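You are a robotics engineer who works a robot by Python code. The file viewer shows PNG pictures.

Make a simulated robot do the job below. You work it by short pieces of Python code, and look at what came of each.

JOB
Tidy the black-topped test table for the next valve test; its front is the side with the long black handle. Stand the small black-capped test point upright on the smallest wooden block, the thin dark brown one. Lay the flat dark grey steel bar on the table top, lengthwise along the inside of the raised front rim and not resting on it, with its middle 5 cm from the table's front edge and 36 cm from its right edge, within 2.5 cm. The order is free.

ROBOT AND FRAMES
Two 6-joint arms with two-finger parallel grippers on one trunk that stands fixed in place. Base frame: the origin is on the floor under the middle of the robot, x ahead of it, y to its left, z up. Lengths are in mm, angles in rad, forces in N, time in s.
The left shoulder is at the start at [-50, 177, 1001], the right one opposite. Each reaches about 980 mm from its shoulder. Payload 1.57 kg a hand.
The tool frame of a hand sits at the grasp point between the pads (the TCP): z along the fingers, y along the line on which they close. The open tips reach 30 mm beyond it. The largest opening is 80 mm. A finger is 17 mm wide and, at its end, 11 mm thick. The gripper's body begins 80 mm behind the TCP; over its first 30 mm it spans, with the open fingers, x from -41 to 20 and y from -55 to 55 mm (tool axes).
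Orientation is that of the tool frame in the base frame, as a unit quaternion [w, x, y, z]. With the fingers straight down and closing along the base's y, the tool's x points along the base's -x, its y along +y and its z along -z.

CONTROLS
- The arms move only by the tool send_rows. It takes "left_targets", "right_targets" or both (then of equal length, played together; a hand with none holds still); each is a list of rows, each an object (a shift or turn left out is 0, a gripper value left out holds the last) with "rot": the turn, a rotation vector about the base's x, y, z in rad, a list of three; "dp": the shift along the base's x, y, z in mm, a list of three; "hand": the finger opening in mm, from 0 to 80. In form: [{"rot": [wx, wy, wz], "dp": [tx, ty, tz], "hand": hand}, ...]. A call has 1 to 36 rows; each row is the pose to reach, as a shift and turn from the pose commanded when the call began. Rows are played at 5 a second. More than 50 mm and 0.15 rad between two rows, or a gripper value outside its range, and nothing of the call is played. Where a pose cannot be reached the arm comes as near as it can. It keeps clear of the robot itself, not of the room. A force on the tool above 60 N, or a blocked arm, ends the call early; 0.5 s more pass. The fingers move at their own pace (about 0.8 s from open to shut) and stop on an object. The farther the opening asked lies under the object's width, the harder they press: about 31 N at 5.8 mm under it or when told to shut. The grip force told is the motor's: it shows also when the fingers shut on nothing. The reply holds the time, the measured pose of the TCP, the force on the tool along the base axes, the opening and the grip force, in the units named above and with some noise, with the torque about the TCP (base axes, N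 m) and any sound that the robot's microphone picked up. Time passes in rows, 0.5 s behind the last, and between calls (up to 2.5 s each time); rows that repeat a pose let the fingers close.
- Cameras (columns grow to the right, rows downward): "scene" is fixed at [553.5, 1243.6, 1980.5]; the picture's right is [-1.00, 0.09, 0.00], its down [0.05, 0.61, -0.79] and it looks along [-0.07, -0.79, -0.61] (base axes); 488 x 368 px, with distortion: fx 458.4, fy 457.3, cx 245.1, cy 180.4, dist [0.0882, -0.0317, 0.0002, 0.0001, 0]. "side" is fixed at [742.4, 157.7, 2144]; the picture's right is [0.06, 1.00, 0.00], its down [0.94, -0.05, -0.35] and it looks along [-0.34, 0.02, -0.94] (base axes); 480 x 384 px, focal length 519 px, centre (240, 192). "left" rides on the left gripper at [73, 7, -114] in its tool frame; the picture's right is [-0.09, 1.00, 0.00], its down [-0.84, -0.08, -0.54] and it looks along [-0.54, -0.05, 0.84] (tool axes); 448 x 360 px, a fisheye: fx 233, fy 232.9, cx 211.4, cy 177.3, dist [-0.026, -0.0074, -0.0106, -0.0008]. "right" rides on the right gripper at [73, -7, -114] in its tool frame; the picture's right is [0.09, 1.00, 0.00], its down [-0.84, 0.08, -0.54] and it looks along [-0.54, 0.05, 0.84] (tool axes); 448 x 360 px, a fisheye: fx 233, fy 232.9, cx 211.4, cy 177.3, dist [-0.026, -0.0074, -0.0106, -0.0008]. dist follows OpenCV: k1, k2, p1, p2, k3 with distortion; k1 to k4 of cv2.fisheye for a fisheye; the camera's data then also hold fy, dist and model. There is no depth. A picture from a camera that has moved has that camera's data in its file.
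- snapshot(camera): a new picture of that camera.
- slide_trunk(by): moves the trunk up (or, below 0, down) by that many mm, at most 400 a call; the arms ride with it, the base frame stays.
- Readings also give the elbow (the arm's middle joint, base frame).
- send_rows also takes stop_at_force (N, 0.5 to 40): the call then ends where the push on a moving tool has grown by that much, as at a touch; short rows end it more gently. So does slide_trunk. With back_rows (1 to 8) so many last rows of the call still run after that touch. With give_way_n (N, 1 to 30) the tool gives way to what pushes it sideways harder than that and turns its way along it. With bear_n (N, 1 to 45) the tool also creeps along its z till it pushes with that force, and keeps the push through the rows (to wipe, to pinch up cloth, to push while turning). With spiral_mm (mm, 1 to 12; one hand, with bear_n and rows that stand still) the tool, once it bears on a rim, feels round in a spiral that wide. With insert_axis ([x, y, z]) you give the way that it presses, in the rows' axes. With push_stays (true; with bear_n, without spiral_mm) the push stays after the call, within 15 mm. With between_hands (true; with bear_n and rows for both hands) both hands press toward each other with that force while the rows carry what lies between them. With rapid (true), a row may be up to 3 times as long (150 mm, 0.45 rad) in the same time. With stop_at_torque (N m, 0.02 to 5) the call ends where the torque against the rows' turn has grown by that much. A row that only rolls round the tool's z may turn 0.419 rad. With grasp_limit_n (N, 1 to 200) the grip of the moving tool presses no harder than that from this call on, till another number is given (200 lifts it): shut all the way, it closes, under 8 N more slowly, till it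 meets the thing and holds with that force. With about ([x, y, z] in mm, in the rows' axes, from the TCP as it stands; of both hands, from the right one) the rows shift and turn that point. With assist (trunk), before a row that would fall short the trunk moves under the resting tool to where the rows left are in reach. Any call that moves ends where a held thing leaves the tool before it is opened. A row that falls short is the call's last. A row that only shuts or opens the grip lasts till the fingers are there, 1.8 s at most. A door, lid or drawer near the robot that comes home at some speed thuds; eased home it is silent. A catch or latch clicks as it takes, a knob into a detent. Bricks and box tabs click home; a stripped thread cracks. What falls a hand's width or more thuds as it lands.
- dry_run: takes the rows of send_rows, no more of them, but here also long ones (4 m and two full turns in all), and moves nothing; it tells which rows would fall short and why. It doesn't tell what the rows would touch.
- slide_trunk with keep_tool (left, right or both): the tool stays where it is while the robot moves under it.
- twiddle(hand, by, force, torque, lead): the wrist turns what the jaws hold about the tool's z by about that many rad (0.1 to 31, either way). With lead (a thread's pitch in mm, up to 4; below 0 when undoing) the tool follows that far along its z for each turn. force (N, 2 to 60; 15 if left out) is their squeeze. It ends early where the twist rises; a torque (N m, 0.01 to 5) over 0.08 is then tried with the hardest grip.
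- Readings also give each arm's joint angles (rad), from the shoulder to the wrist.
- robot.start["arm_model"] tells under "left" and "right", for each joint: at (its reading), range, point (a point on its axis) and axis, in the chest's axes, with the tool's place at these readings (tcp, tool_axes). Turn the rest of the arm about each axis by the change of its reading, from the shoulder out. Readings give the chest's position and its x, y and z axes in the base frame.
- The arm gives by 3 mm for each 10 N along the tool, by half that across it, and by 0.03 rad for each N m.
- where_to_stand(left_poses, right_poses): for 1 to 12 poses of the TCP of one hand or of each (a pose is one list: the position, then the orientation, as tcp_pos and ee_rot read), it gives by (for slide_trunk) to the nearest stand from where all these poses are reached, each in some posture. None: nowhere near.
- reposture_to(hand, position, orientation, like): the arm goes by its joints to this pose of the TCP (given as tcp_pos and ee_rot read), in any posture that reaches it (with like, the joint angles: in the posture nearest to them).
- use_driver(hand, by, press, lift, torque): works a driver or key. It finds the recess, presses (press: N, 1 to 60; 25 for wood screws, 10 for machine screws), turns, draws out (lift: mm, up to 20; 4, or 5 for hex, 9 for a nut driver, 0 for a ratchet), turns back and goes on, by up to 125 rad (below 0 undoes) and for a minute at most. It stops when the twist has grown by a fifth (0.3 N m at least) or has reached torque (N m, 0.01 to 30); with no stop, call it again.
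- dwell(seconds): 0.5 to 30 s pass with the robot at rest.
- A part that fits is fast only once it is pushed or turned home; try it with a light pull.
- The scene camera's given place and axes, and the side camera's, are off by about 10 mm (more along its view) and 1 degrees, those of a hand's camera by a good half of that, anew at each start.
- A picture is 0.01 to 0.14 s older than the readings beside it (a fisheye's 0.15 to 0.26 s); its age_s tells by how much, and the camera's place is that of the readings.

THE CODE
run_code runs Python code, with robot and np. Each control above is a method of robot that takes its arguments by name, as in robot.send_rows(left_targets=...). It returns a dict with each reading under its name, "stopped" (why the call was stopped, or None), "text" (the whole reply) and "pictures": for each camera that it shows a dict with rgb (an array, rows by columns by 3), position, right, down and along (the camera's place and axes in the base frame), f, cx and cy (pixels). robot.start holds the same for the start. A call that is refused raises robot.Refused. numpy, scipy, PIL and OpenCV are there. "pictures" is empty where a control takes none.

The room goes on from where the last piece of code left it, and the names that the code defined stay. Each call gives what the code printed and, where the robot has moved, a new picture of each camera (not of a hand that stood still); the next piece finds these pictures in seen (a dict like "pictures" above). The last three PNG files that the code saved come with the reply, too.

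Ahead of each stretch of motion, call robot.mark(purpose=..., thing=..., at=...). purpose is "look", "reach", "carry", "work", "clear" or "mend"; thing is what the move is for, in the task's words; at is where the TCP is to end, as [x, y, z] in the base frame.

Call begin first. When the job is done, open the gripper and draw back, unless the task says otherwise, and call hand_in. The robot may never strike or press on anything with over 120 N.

Request:
begin()

```text
The code runs in /workdir/runs/start0.
time: 0.0
left_tcp_pos: [488.0, 175.2, 1192.0]
left_ee_rot: [0.0, -0.001, 1.0, 0.0]
left_contact_force: [0.8, -0.1, -0.3]
left_ft_torque: [-0.04, 0.0, -0.03]
left_grip_width: 80.0
left_gripper_force: 0.0
left_joint angles: [0.0, 0.293, 0.0, 1.077, 0.0, 1.436, 0.0]
left_elbow: [93.3, 177.6, 1313.0]
right_tcp_pos: [482.9, -177.0, 1180.9]
right_ee_rot: [-0.001, -0.001, 1.0, 0.001]
right_contact_force: [-0.1, -0.2, -0.4]
right_ft_torque: [-0.01, 0.0, -0.03]
right_grip_width: 80.0
right_gripper_force: 0.0
right_joint angles: [0.0, 0.262, 0.0, 1.127, 0.0, 1.436, 0.0]
right_elbow: [80.6, -178.0, 1319.4]
trunk travel left (down, up): [-283.0, 45.0]
chest position: [-80.7, -0.1, 1005.7]
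chest axes: [[0.991, 0.0, -0.1341], [0.0, 1.0, 0.0], [0.1341, 0.0, 0.991]]
at 0 s; pictures: scene, right, left, side
```

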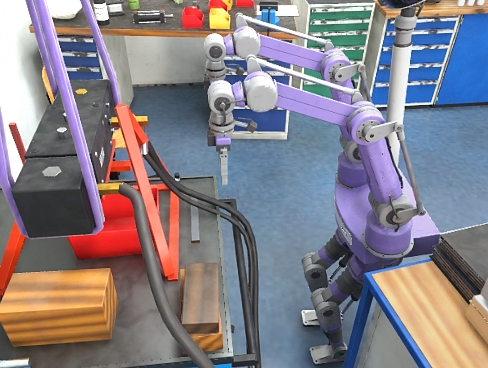

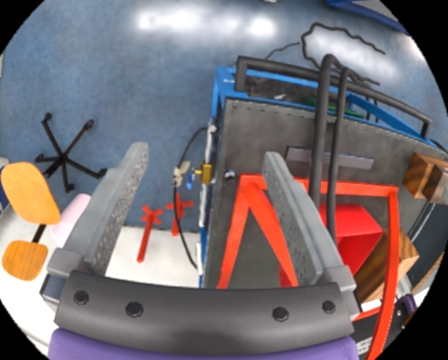

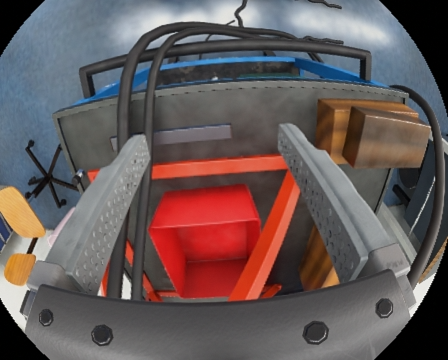

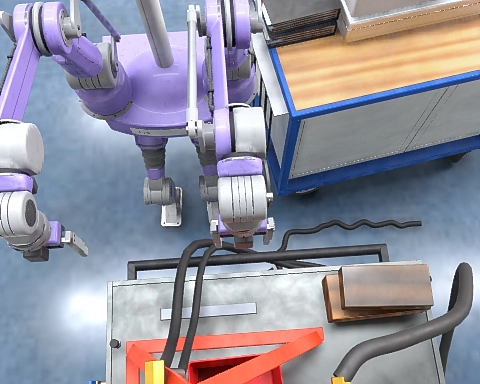

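```python
from PIL import Image
import cv2, json
print(robot.start.keys())
print(robot.start['text'])
print(robot.start['arm_model'])
P0 = robot.start['pictures']
for k,v in P0.items():
    print(k, {a:(b if a!='rgb' else b.shape) for a,b in v.items()})
def save(img,name,s=3,box=None):
    im=Image.fromarray(np.asarray(img).astype(np.uint8))
    if box: im=im.crop(box)
    im=im.resize((im.width*s,im.height*s),Image.LANCZOS)
    im.save(name)
save(P0['scene']['rgb'],'scene.png'); save(P0['side']['rgb'],'side.png'); save(P0['left']['rgb'],'left.png')
```

```text
dict_keys(['stopped', 'text', 'time', 'left_tcp_pos', 'left_ee_rot', 'left_contact_force', 'left_ft_torque', 'left_grip_width', 'left_gripper_force', 'left_joint angles', 'left_elbow', 'right_tcp_pos', 'right_ee_rot', 'right_contact_force', 'right_ft_torque', 'right_grip_width', 'right_gripper_force', 'right_joint angles', 'right_elbow', 'trunk travel left (down, up)', 'chest position', 'chest axes', 'pictures', 'arm_model'])
time: 0.0
left_tcp_pos: [488.0, 175.2, 1192.0]
left_ee_rot: [0.0, -0.001, 1.0, 0.0]
left_contact_force: [0.8, -0.1, -0.3]
left_ft_torque: [-0.04, 0.0, -0.03]
left_grip_width: 80.0
left_gripper_force: 0.0
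left_joint angles: [0.0, 0.293, 0.0, 1.077, 0.0, 1.436, 0.0]
left_elbow: [93.3, 177.6, 1313.0]
right_tcp_pos: [482.9, -177.0, 1180.9]
right_ee_rot: [-0.001, -0.001, 1.0, 0.001]
right_contact_force: [-0.1, -0.2, -0.4]
right_ft_torque: [-0.01, 0.0, -0.03]
right_grip_width: 80.0
right_gripper_force: 0.0
right_joint angles: [0.0, 0.262, 0.0, 1.127, 0.0, 1.436, 0.0]
right_elbow: [80.6, -178.0, 1319.4]
trunk travel left (down, up): [-283.0, 45.0]
chest position: [-80.7, -0.1, 1005.7]
chest axes: [[0.991, 0.0, -0.1341], [0.0, 1.0, 0.0], [0.1341, 0.0, 0.991]]
{'left': {'at': [0.0, 0.29252, 0.0, 1.07617, 0.0, 1.43623, -0.00017], 'range': [[-2.25147, 2.25147], [-0.90757, 1.46608], [0.0, 0.0], [0.48869, 2.9147], [-2.86234, 2.86234], [-2.00713, 2.00713], [-3.00197, 3.00197]], 'point': [[30.0, 176.6, -161.9], [30.0, 176.6, 0.0], [59.7, 176.6, 98.6], [128.9, 176.6, 328.6], [407.8, 176.6, 479.0], [507.8, 176.6, 479.0], [516.5, 176.6, 414.6]], 'axis': [[0.0, 0.0, 1.0], [0.0, 0.0, 0.0], [0.0, 0.0, 0.0], [0.0, 0.0, 0.0], [-1.0, 0.0, 0.0], [0.0, 1.0, 0.0], [-0.1342, 0.0, 0.991]], 'slides': [False, False, False, False, False, False, False], 'tcp': [537.3, 176.6, 261.0], 'tool_axes': [[-0.991, 0.0001, -0.1342], [0.0001, 1.0, 0.0], [0.1342, 0.0, -0.991]]}, 'right': {'at': [0.0, 0.2618, 0.0, 1.12731, 0.0, 1.43571, 0.0], 'range': [[-2.25147, 2.25147], [-0.90757, 1.46608], [0.0, 0.0], [0.48869, 2.9147], [-2.86234, 2.86234], [-2.00713, 2.00713], [-3.00197, 3.00197]], 'point': [[30.0, -176.6, -161.9], [30.0, -176.6, 0.0], [56.6, -176.6, 99.5], [118.8, -176.6, 331.5], [405.0, -176.6, 467.5], [505.0, -176.6, 467.5], [513.7, -176.6, 403.1]], 'axis': [[0.0, 0.0, -1.0], [0.0, 0.0, 0.0], [0.0, 0.0, 0.0], [0.0, 0.0, 0.0], [1.0, 0.0, 0.0], [0.0, 1.0, -0.0001], [0.1346, -0.0001, -0.9909]], 'slides': [False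, False, False, False, False, False, False], 'tcp': [534.6, -176.6, 249.5], 'tool_axes': [[-0.9909, 0.0, -0.1346], [0.0001, 1.0, 0.0], [0.1346, -0.0001, -0.9909]]}}
scene {'position': array([ 553.5, 1243.6, 1980.5]), 'right': array([-0.996 ,  0.0891,  0.    ]), 'down': array([ 0.0543,  0.6074, -0.7926]), 'along': array([-0.0706, -0.7894, -0.6098]), 'f': 458.4, 'cx': 245.1, 'cy': 180.4, 'fy': 457.3, 'dist': array([ 0.0882, -0.0317,  0.0002,  0.0001,  0.    ]), 'model': 'radial', 'age_s': 0.069, 'rgb': (368, 488, 3)}
right {'position': array([ 410. , -184.6, 1295.5]), 'right': array([-9.060e-02,  9.959e-01,  3.000e-04]), 'down': array([0.8363, 0.076 , 0.5431]), 'along': array([ 0.5408,  0.0494, -0.8397]), 'f': 233.0, 'cx': 211.4, 'cy': 177.3, 'fy': 232.9, 'dist': array([-0.026 , -0.0074, -0.0106, -0.0008]), 'model': 'fisheye', 'age_s': 0.177, 'rgb': (360, 448, 3)}
left {'position': array([ 414.2,  183.6, 1306.9]), 'right': array([9.210e-02, 9.957e-01, 7.000e-04]), 'down': array([ 0.8376, -0.0777,  0.5409]), 'along': array([ 0.5386, -0.0492, -0.8411]), 'f': 233.0, 'cx': 211.4, 'cy': 177.3, 'fy': 232.9, 'dist': array([-0.026 , -0.0074, -0.0106, -0.0008]), 'model': 'fisheye', 'age_s': 0.202, 'rgb': (360, 448, 3)}
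side {'position': array([ 742.4,  157.7, 2144. ]), 'right': array([0.0581, 0.9983, 0.    ]), 'down': array([ 0.9368, -0.0545, -0.3456]), 'along': array([-0.345 ,  0.0201, -0.9384]), 'f': 519.2, 'cx': 240.0, 'cy': 192.0, 'age_s': 0.077, 'rgb': (384, 480, 3)}
at 0 s; pictures: scene.png, side.png, left.png
```

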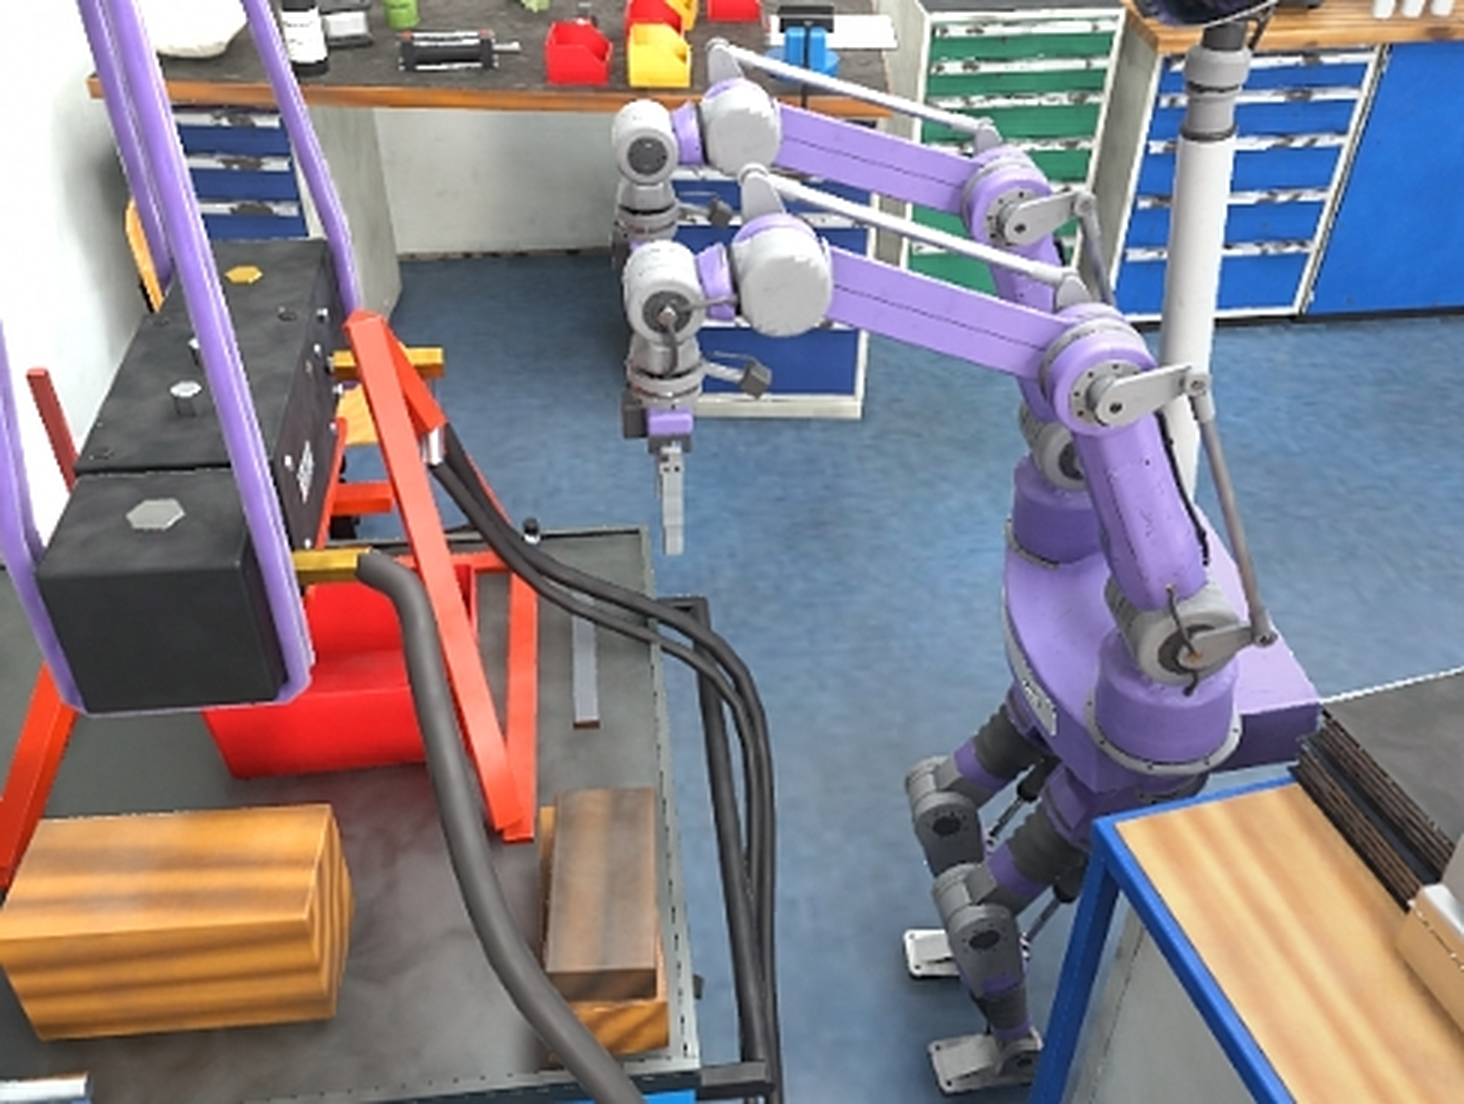

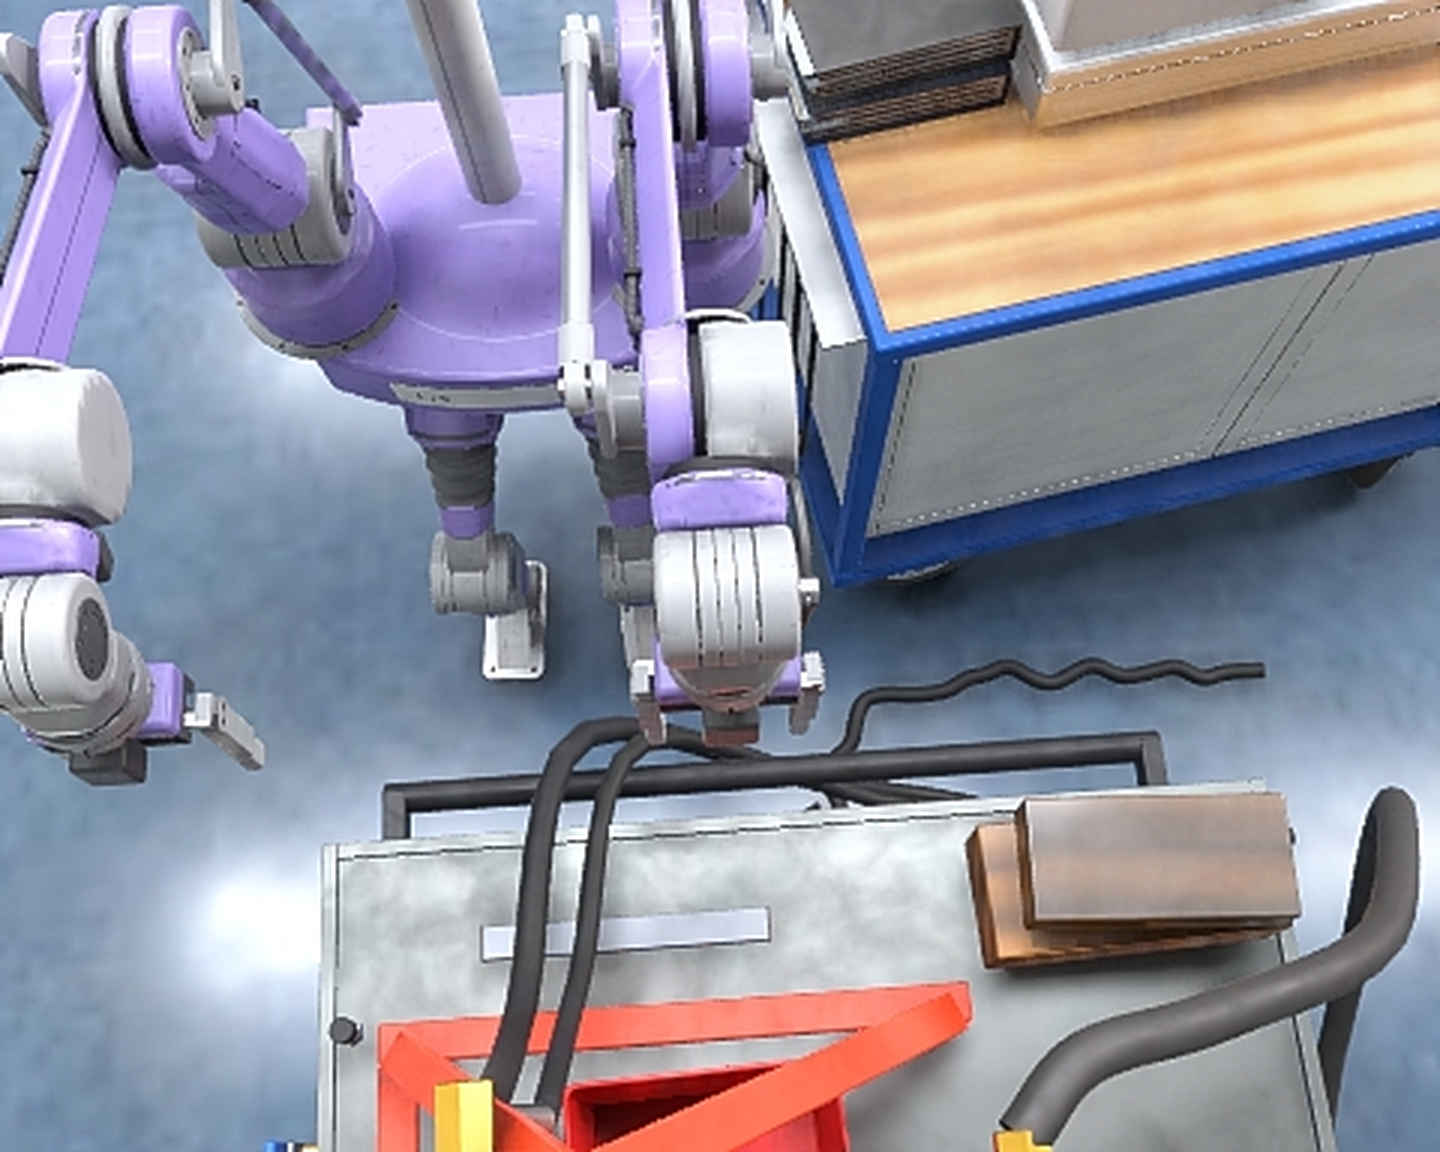

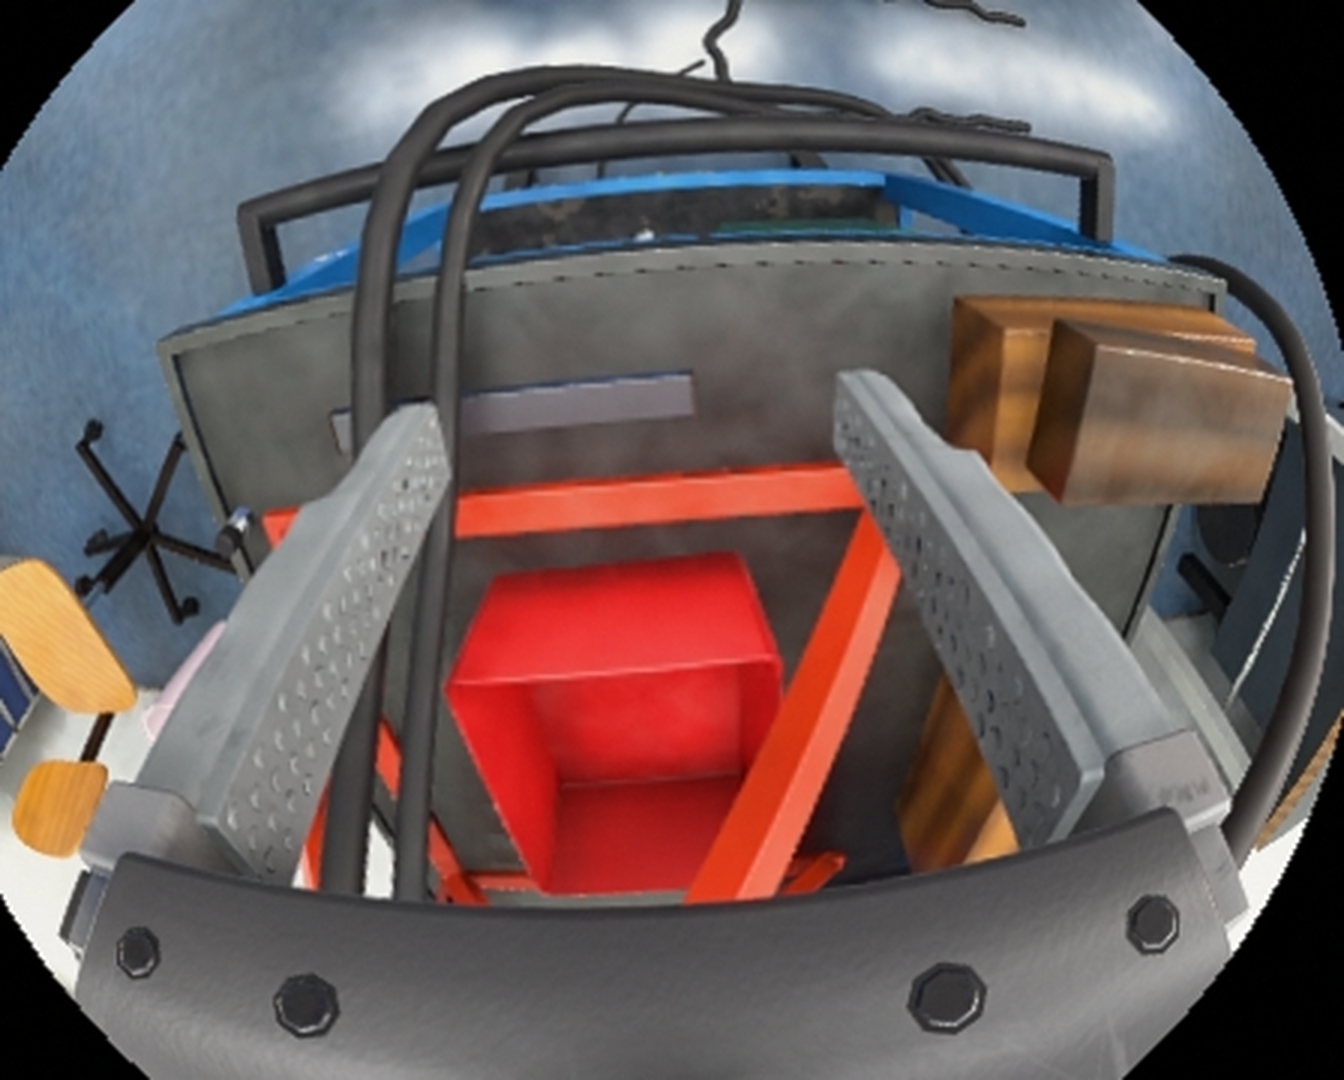

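```python
save(P0['right']['rgb'],'right.png',4,(150,30,448,300))
save(P0['side']['rgb'],'side_c.png',6,(90,230,290,384))
save(P0['scene']['rgb'],'scene_c.png',6,(130,140,290,368))
```

```text
at 0 s; pictures: right.png, side_c.png, scene_c.png
```

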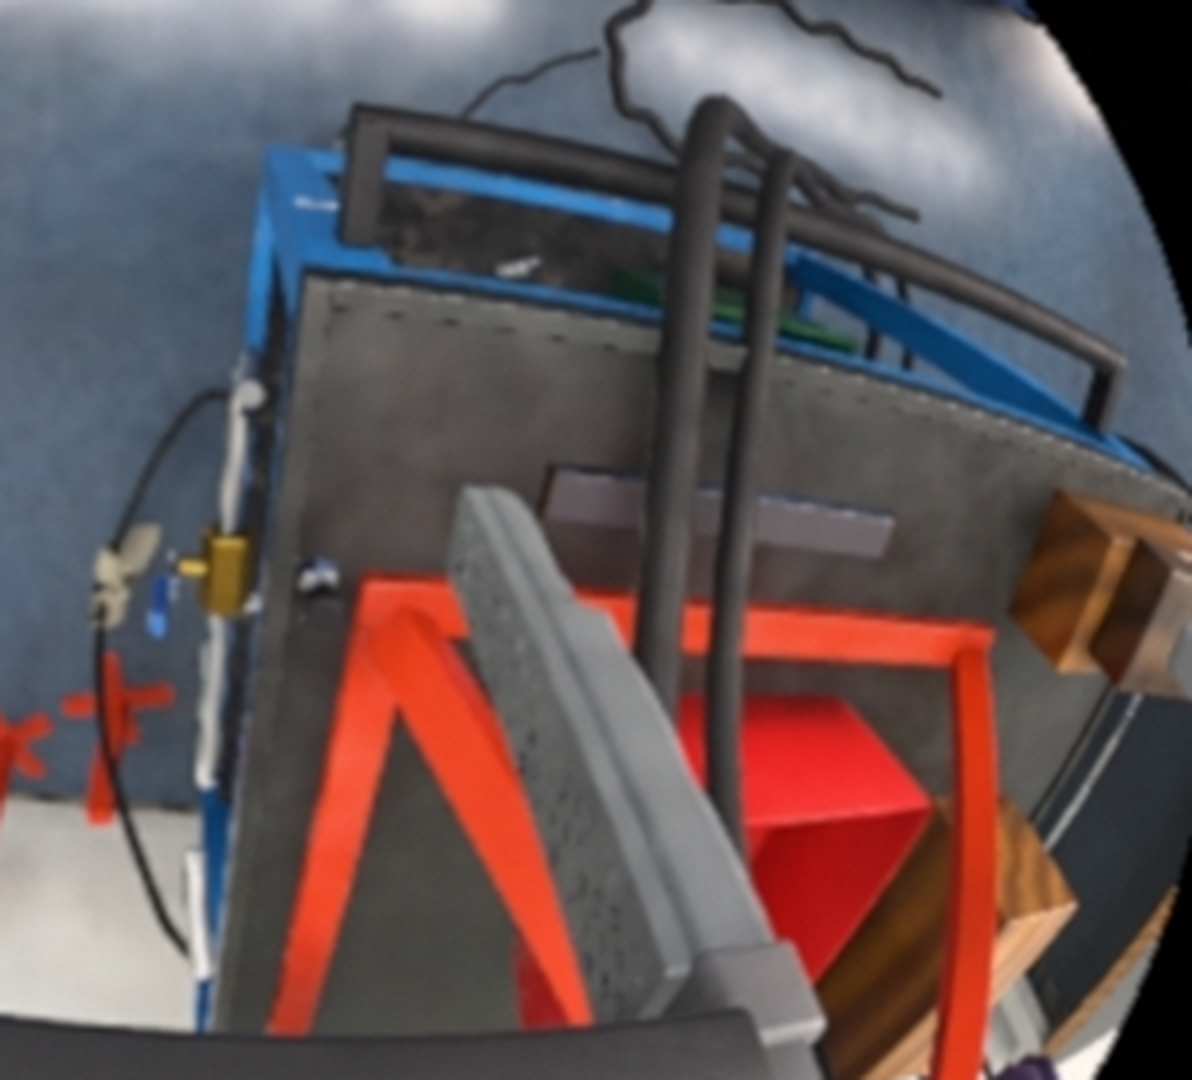

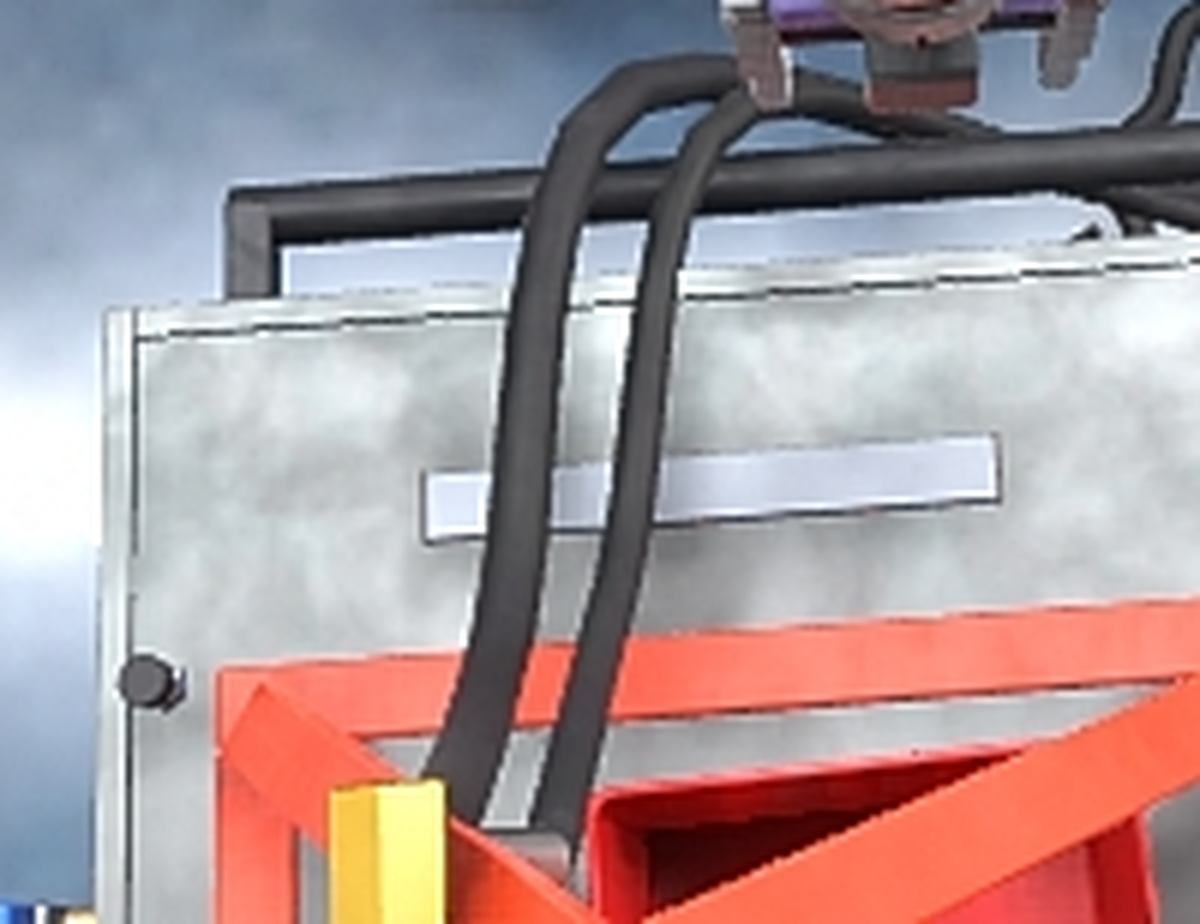

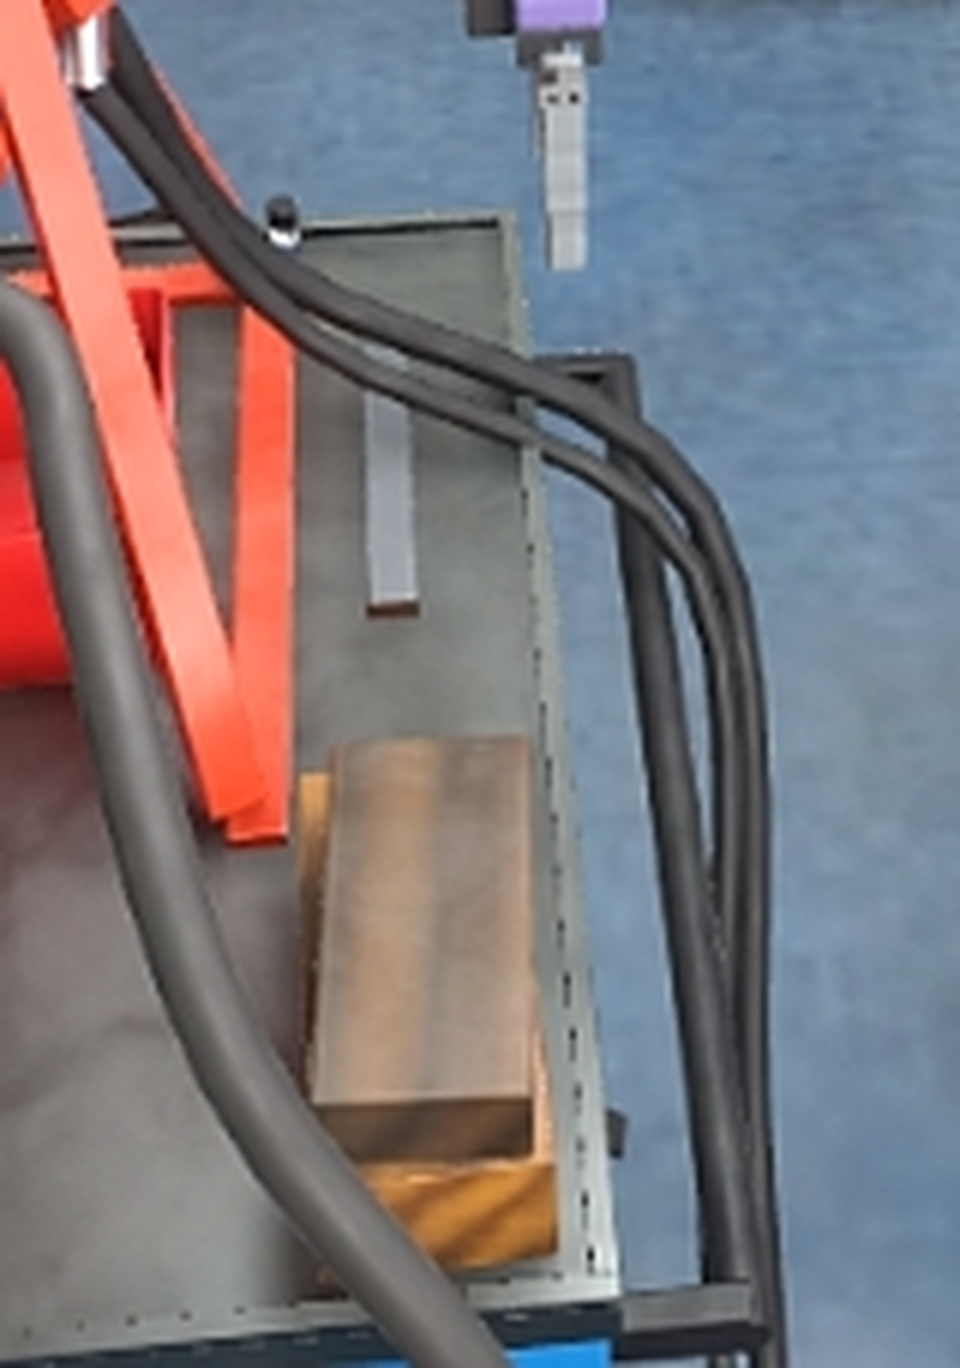

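```python
def ray(c,u,v):
    x=(u-c['cx'])/c['f']; y=(v-c['cy'])/c.get('fy',c['f'])
    m=c.get('model')
    if m=='fisheye':
        td=np.hypot(x,y); t=td; k=c['dist']
        for i in range(30):
            t=t-(t*(1+k[0]*t**2+k[1]*t**4+k[2]*t**6+k[3]*t**8)-td)/(1+3*k[0]*t**2+5*k[1]*t**4+7*k[2]*t**6+9*k[3]*t**8)
        d=np.array([np.sin(t)*x/max(td,1e-9),np.sin(t)*y/max(td,1e-9),np.cos(t)])
    elif m=='radial':
        p=cv2.undistortPoints(np.array([[[x,y]]],float),np.eye(3),np.array(c['dist'],float))[0,0]
        d=np.array([p[0],p[1],1.])
    else: d=np.array([x,y,1.])
    d=d[0]*np.array(c['right'])+d[1]*np.array(c['down'])+d[2]*np.array(c['along'])
    return np.array(c['position'],float), d/np.linalg.norm(d)
def proj(c,P):
    q=np.asarray(P,float)-c['position']
    X,Y,Z=q@c['right'],q@c['down'],q@c['along']
    m=c.get('model')
    if m=='fisheye':
        r=np.hypot(X,Y); t=np.arctan2(r,Z); k=c['dist']
        td=t*(1+k[0]*t**2+k[1]*t**4+k[2]*t**6+k[3]*t**8)
        x=td*X/np.maximum(r,1e-9); y=td*Y/np.maximum(r,1e-9)
    else:
        x=X/Z;y=Y/Z
        if m=='radial':
            k1,k2,p1,p2,k3=c['dist']; r2=x*x+y*y; s=1+k1*r2+k2*r2**2+k3*r2**3
            x,y=x*s+2*p1*x*y+p2*(r2+2*x*x), y*s+p1*(r2+2*y*y)+2*p2*x*y
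    return np.stack([c['cx']+c['f']*x,c['cy']+c.get('fy',c['f'])*y],-1)
def tri(obs):
    A=np.zeros((3,3));b=np.zeros(3)
    for c,u,v in obs:
        o,d=ray(c,u,v); M=np.eye(3)-np.outer(d,d); A+=M;b+=M@o
    P=np.linalg.solve(A,b)
    return P,[np.round(proj(c,P)-[u,v],1) for c,u,v in obs]
def onz(c,u,v,z):
    o,d=ray(c,u,v); return o+d*(z-o[2])/d[2]
def avg(cam,n=6):
    L=[robot.snapshot(camera=cam)['pictures'][cam] for i in range(n)]
    c=dict(L[-1]); c['rgb']=np.mean([l['rgb'].astype(float) for l in L],0)
    for k in ['position','right','down','along']: c[k]=np.mean([l[k] for l in L],0)
    return c
A0={k:avg(k) for k in ['scene','side','left','right']}
for k in A0: print(k,A0[k]['position'],A0[k]['along'])
from PIL import ImageDraw
def grid(c,name,box,s=8,pts=None,gain=1.0,step=10,lines=None):
    im=np.clip(np.asarray(c['rgb'],float)*gain,0,255).astype(np.uint8)
    im=Image.fromarray(im).crop(box); im=im.resize((im.width*s,im.height*s),Image.BICUBIC)
    d=ImageDraw.Draw(im)
    # pixel-centre coordinates
    for u in range((box[0]//step+1)*step,box[2],step):
        x=(u-box[0]+.5)*s; d.line([x,0,x,8],fill=(0,255,0)); d.text((x+2,8),str(u),fill=(0,255,0))
        for v in range((box[1]//step+1)*step,box[3],step):
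            y=(v-box[1]+.5)*s; d.line([x-2,y,x+2,y],fill=(0,255,0)); d.line([x,y-2,x,y+2],fill=(0,255,0))
    for v in range((box[1]//step+1)*step,box[3],step):
        y=(v-box[1]+.5)*s; d.line([0,y,8,y],fill=(0,255,0)); d.text((10,y-5),str(v),fill=(0,255,0))
    if pts is not None:
        for u,v in pts:
            x=(u-box[0]+.5)*s;y=(v-box[1]+.5)*s; d.ellipse([x-3,y-3,x+3,y+3],outline=(255,0,255))
    if lines is not None:
        for L in lines:
            d.line([((u-box[0]+.5)*s,(v-box[1]+.5)*s) for u,v in L],fill=(255,255,0))
    im.save(name)
grid(A0['side'],'a.png',(95,245,275,384),8)
grid(A0['side'],'b.png',(290,230,480,384),8)
grid(A0['scene'],'c.png',(130,140,280,290),8)
```

```text
scene [ 553.5 1243.6 1980.5] [-0.0706 -0.7894 -0.6098]
side [ 742.4  157.7 2144. ] [-0.345   0.0201 -0.9384]
left [ 414.2  183.6 1306.9] [ 0.5386 -0.0492 -0.8411]
right [ 410.  -184.6 1295.5] [ 0.5408  0.0494 -0.8397]
at 0 s; pictures: a.png, b.png, c.png
```

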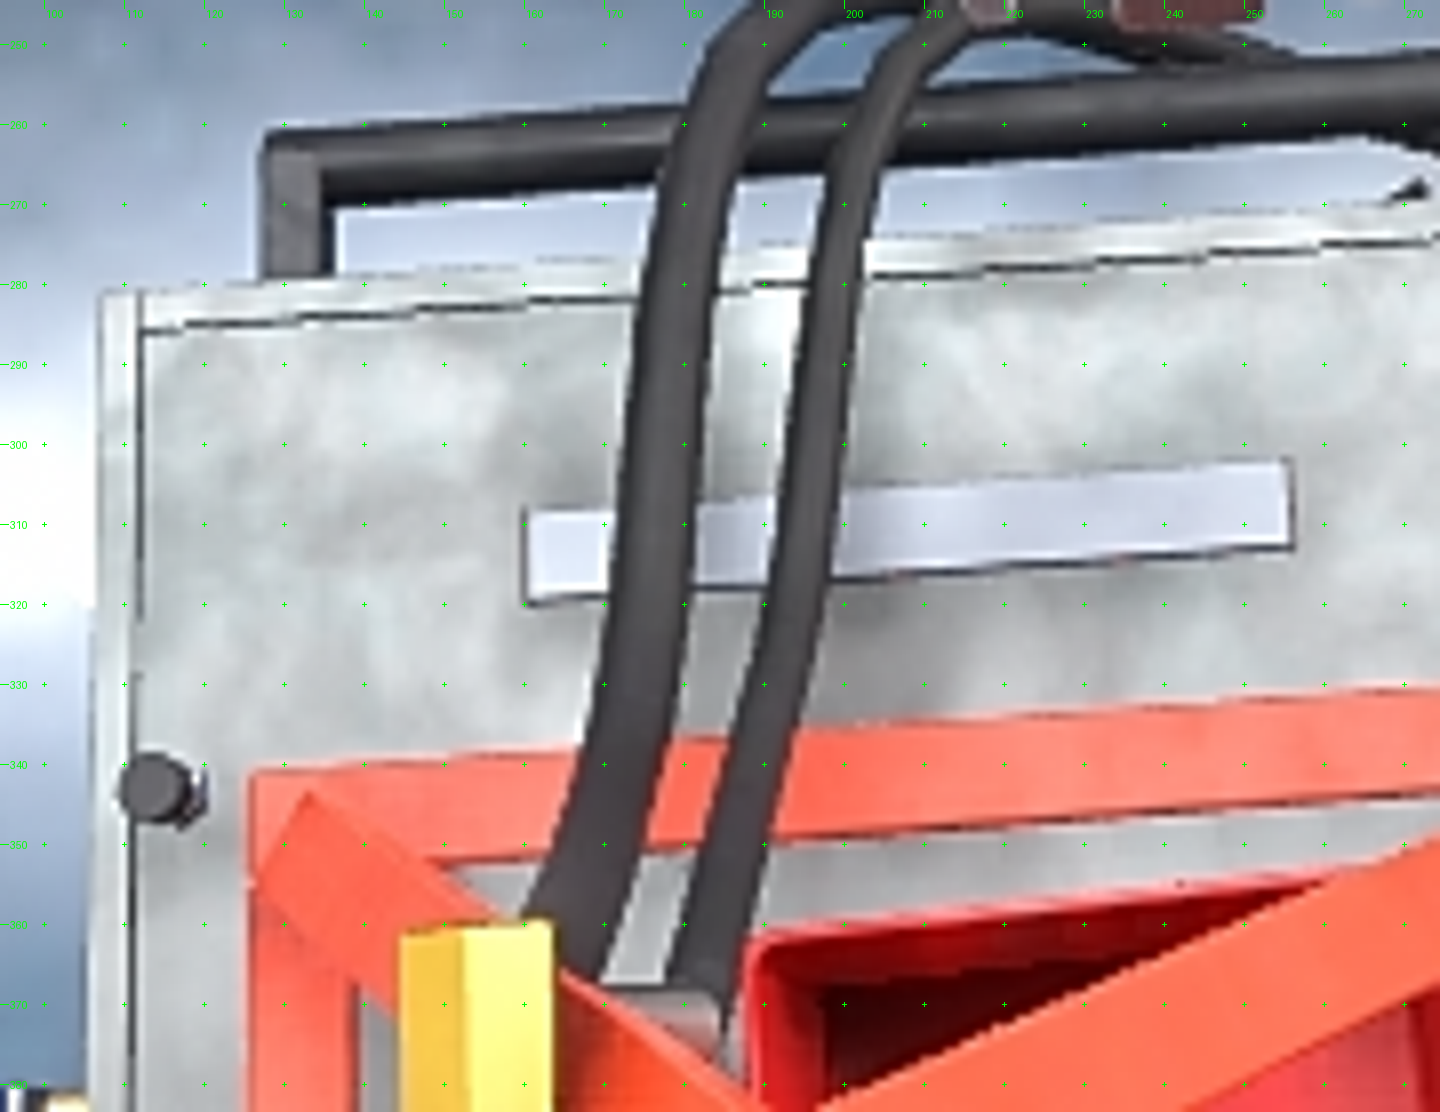

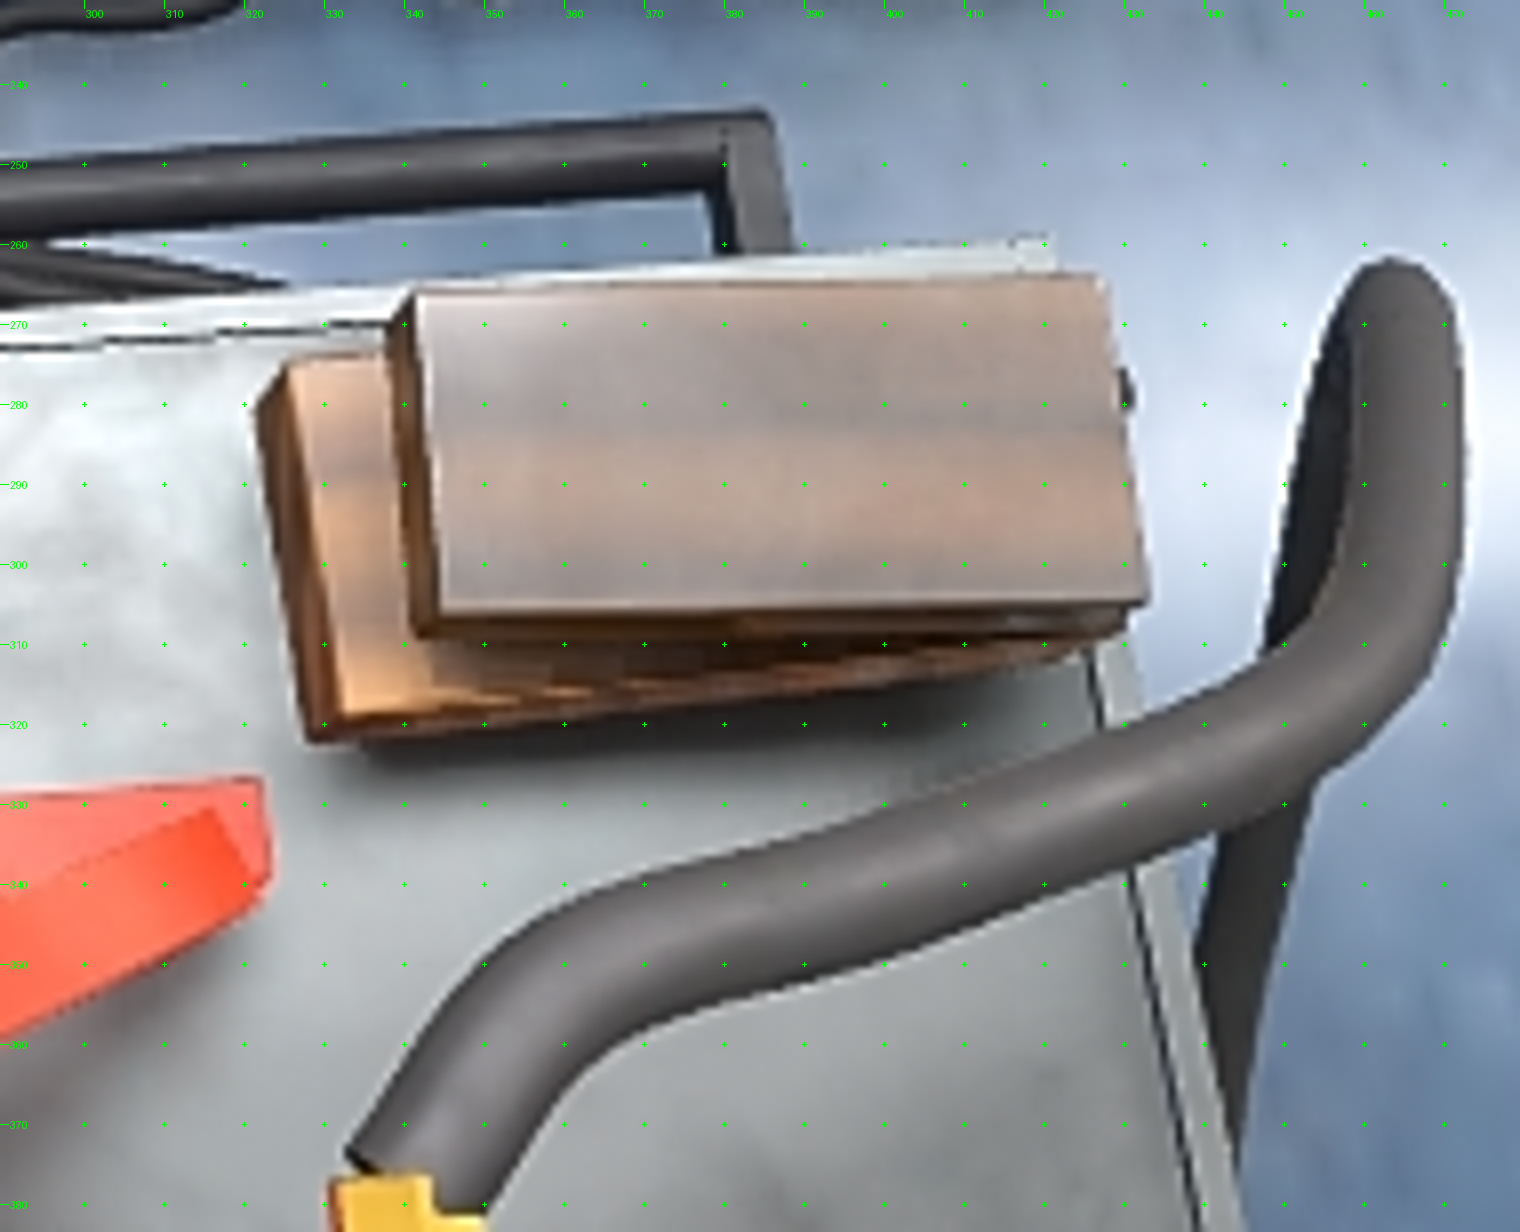

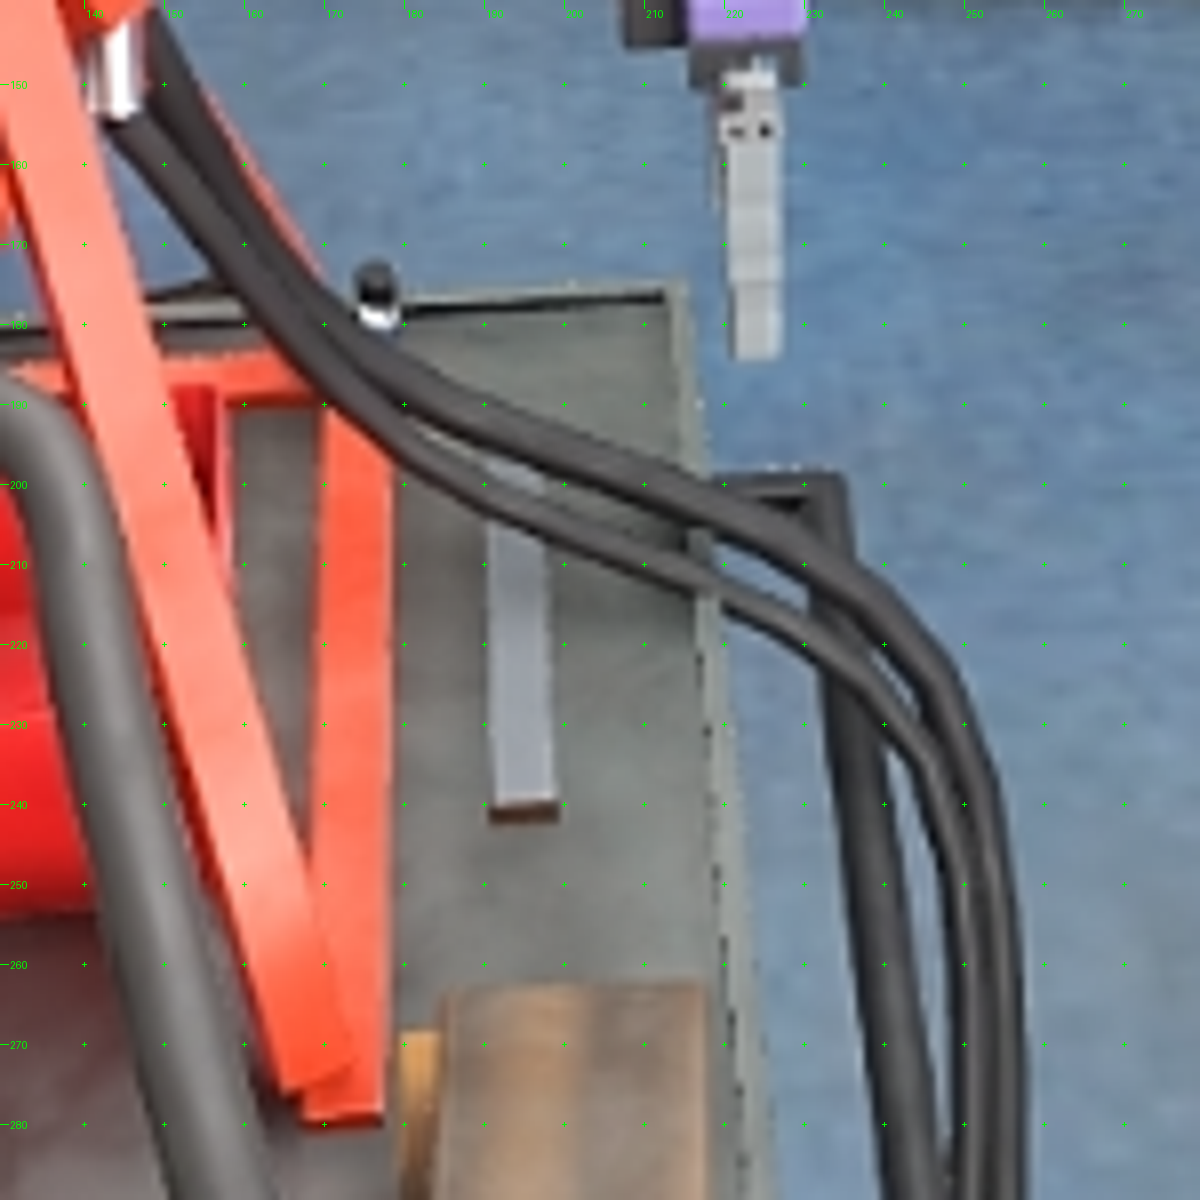

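```python
grid(A0['scene'],'a.png',(140,245,280,368),8)
grid(A0['left'],'b.png',(40,40,250,200),7)
grid(A0['left'],'c.png',(250,35,448,195),7)
```

```text
at 0 s; pictures: a.png, b.png, c.png
```

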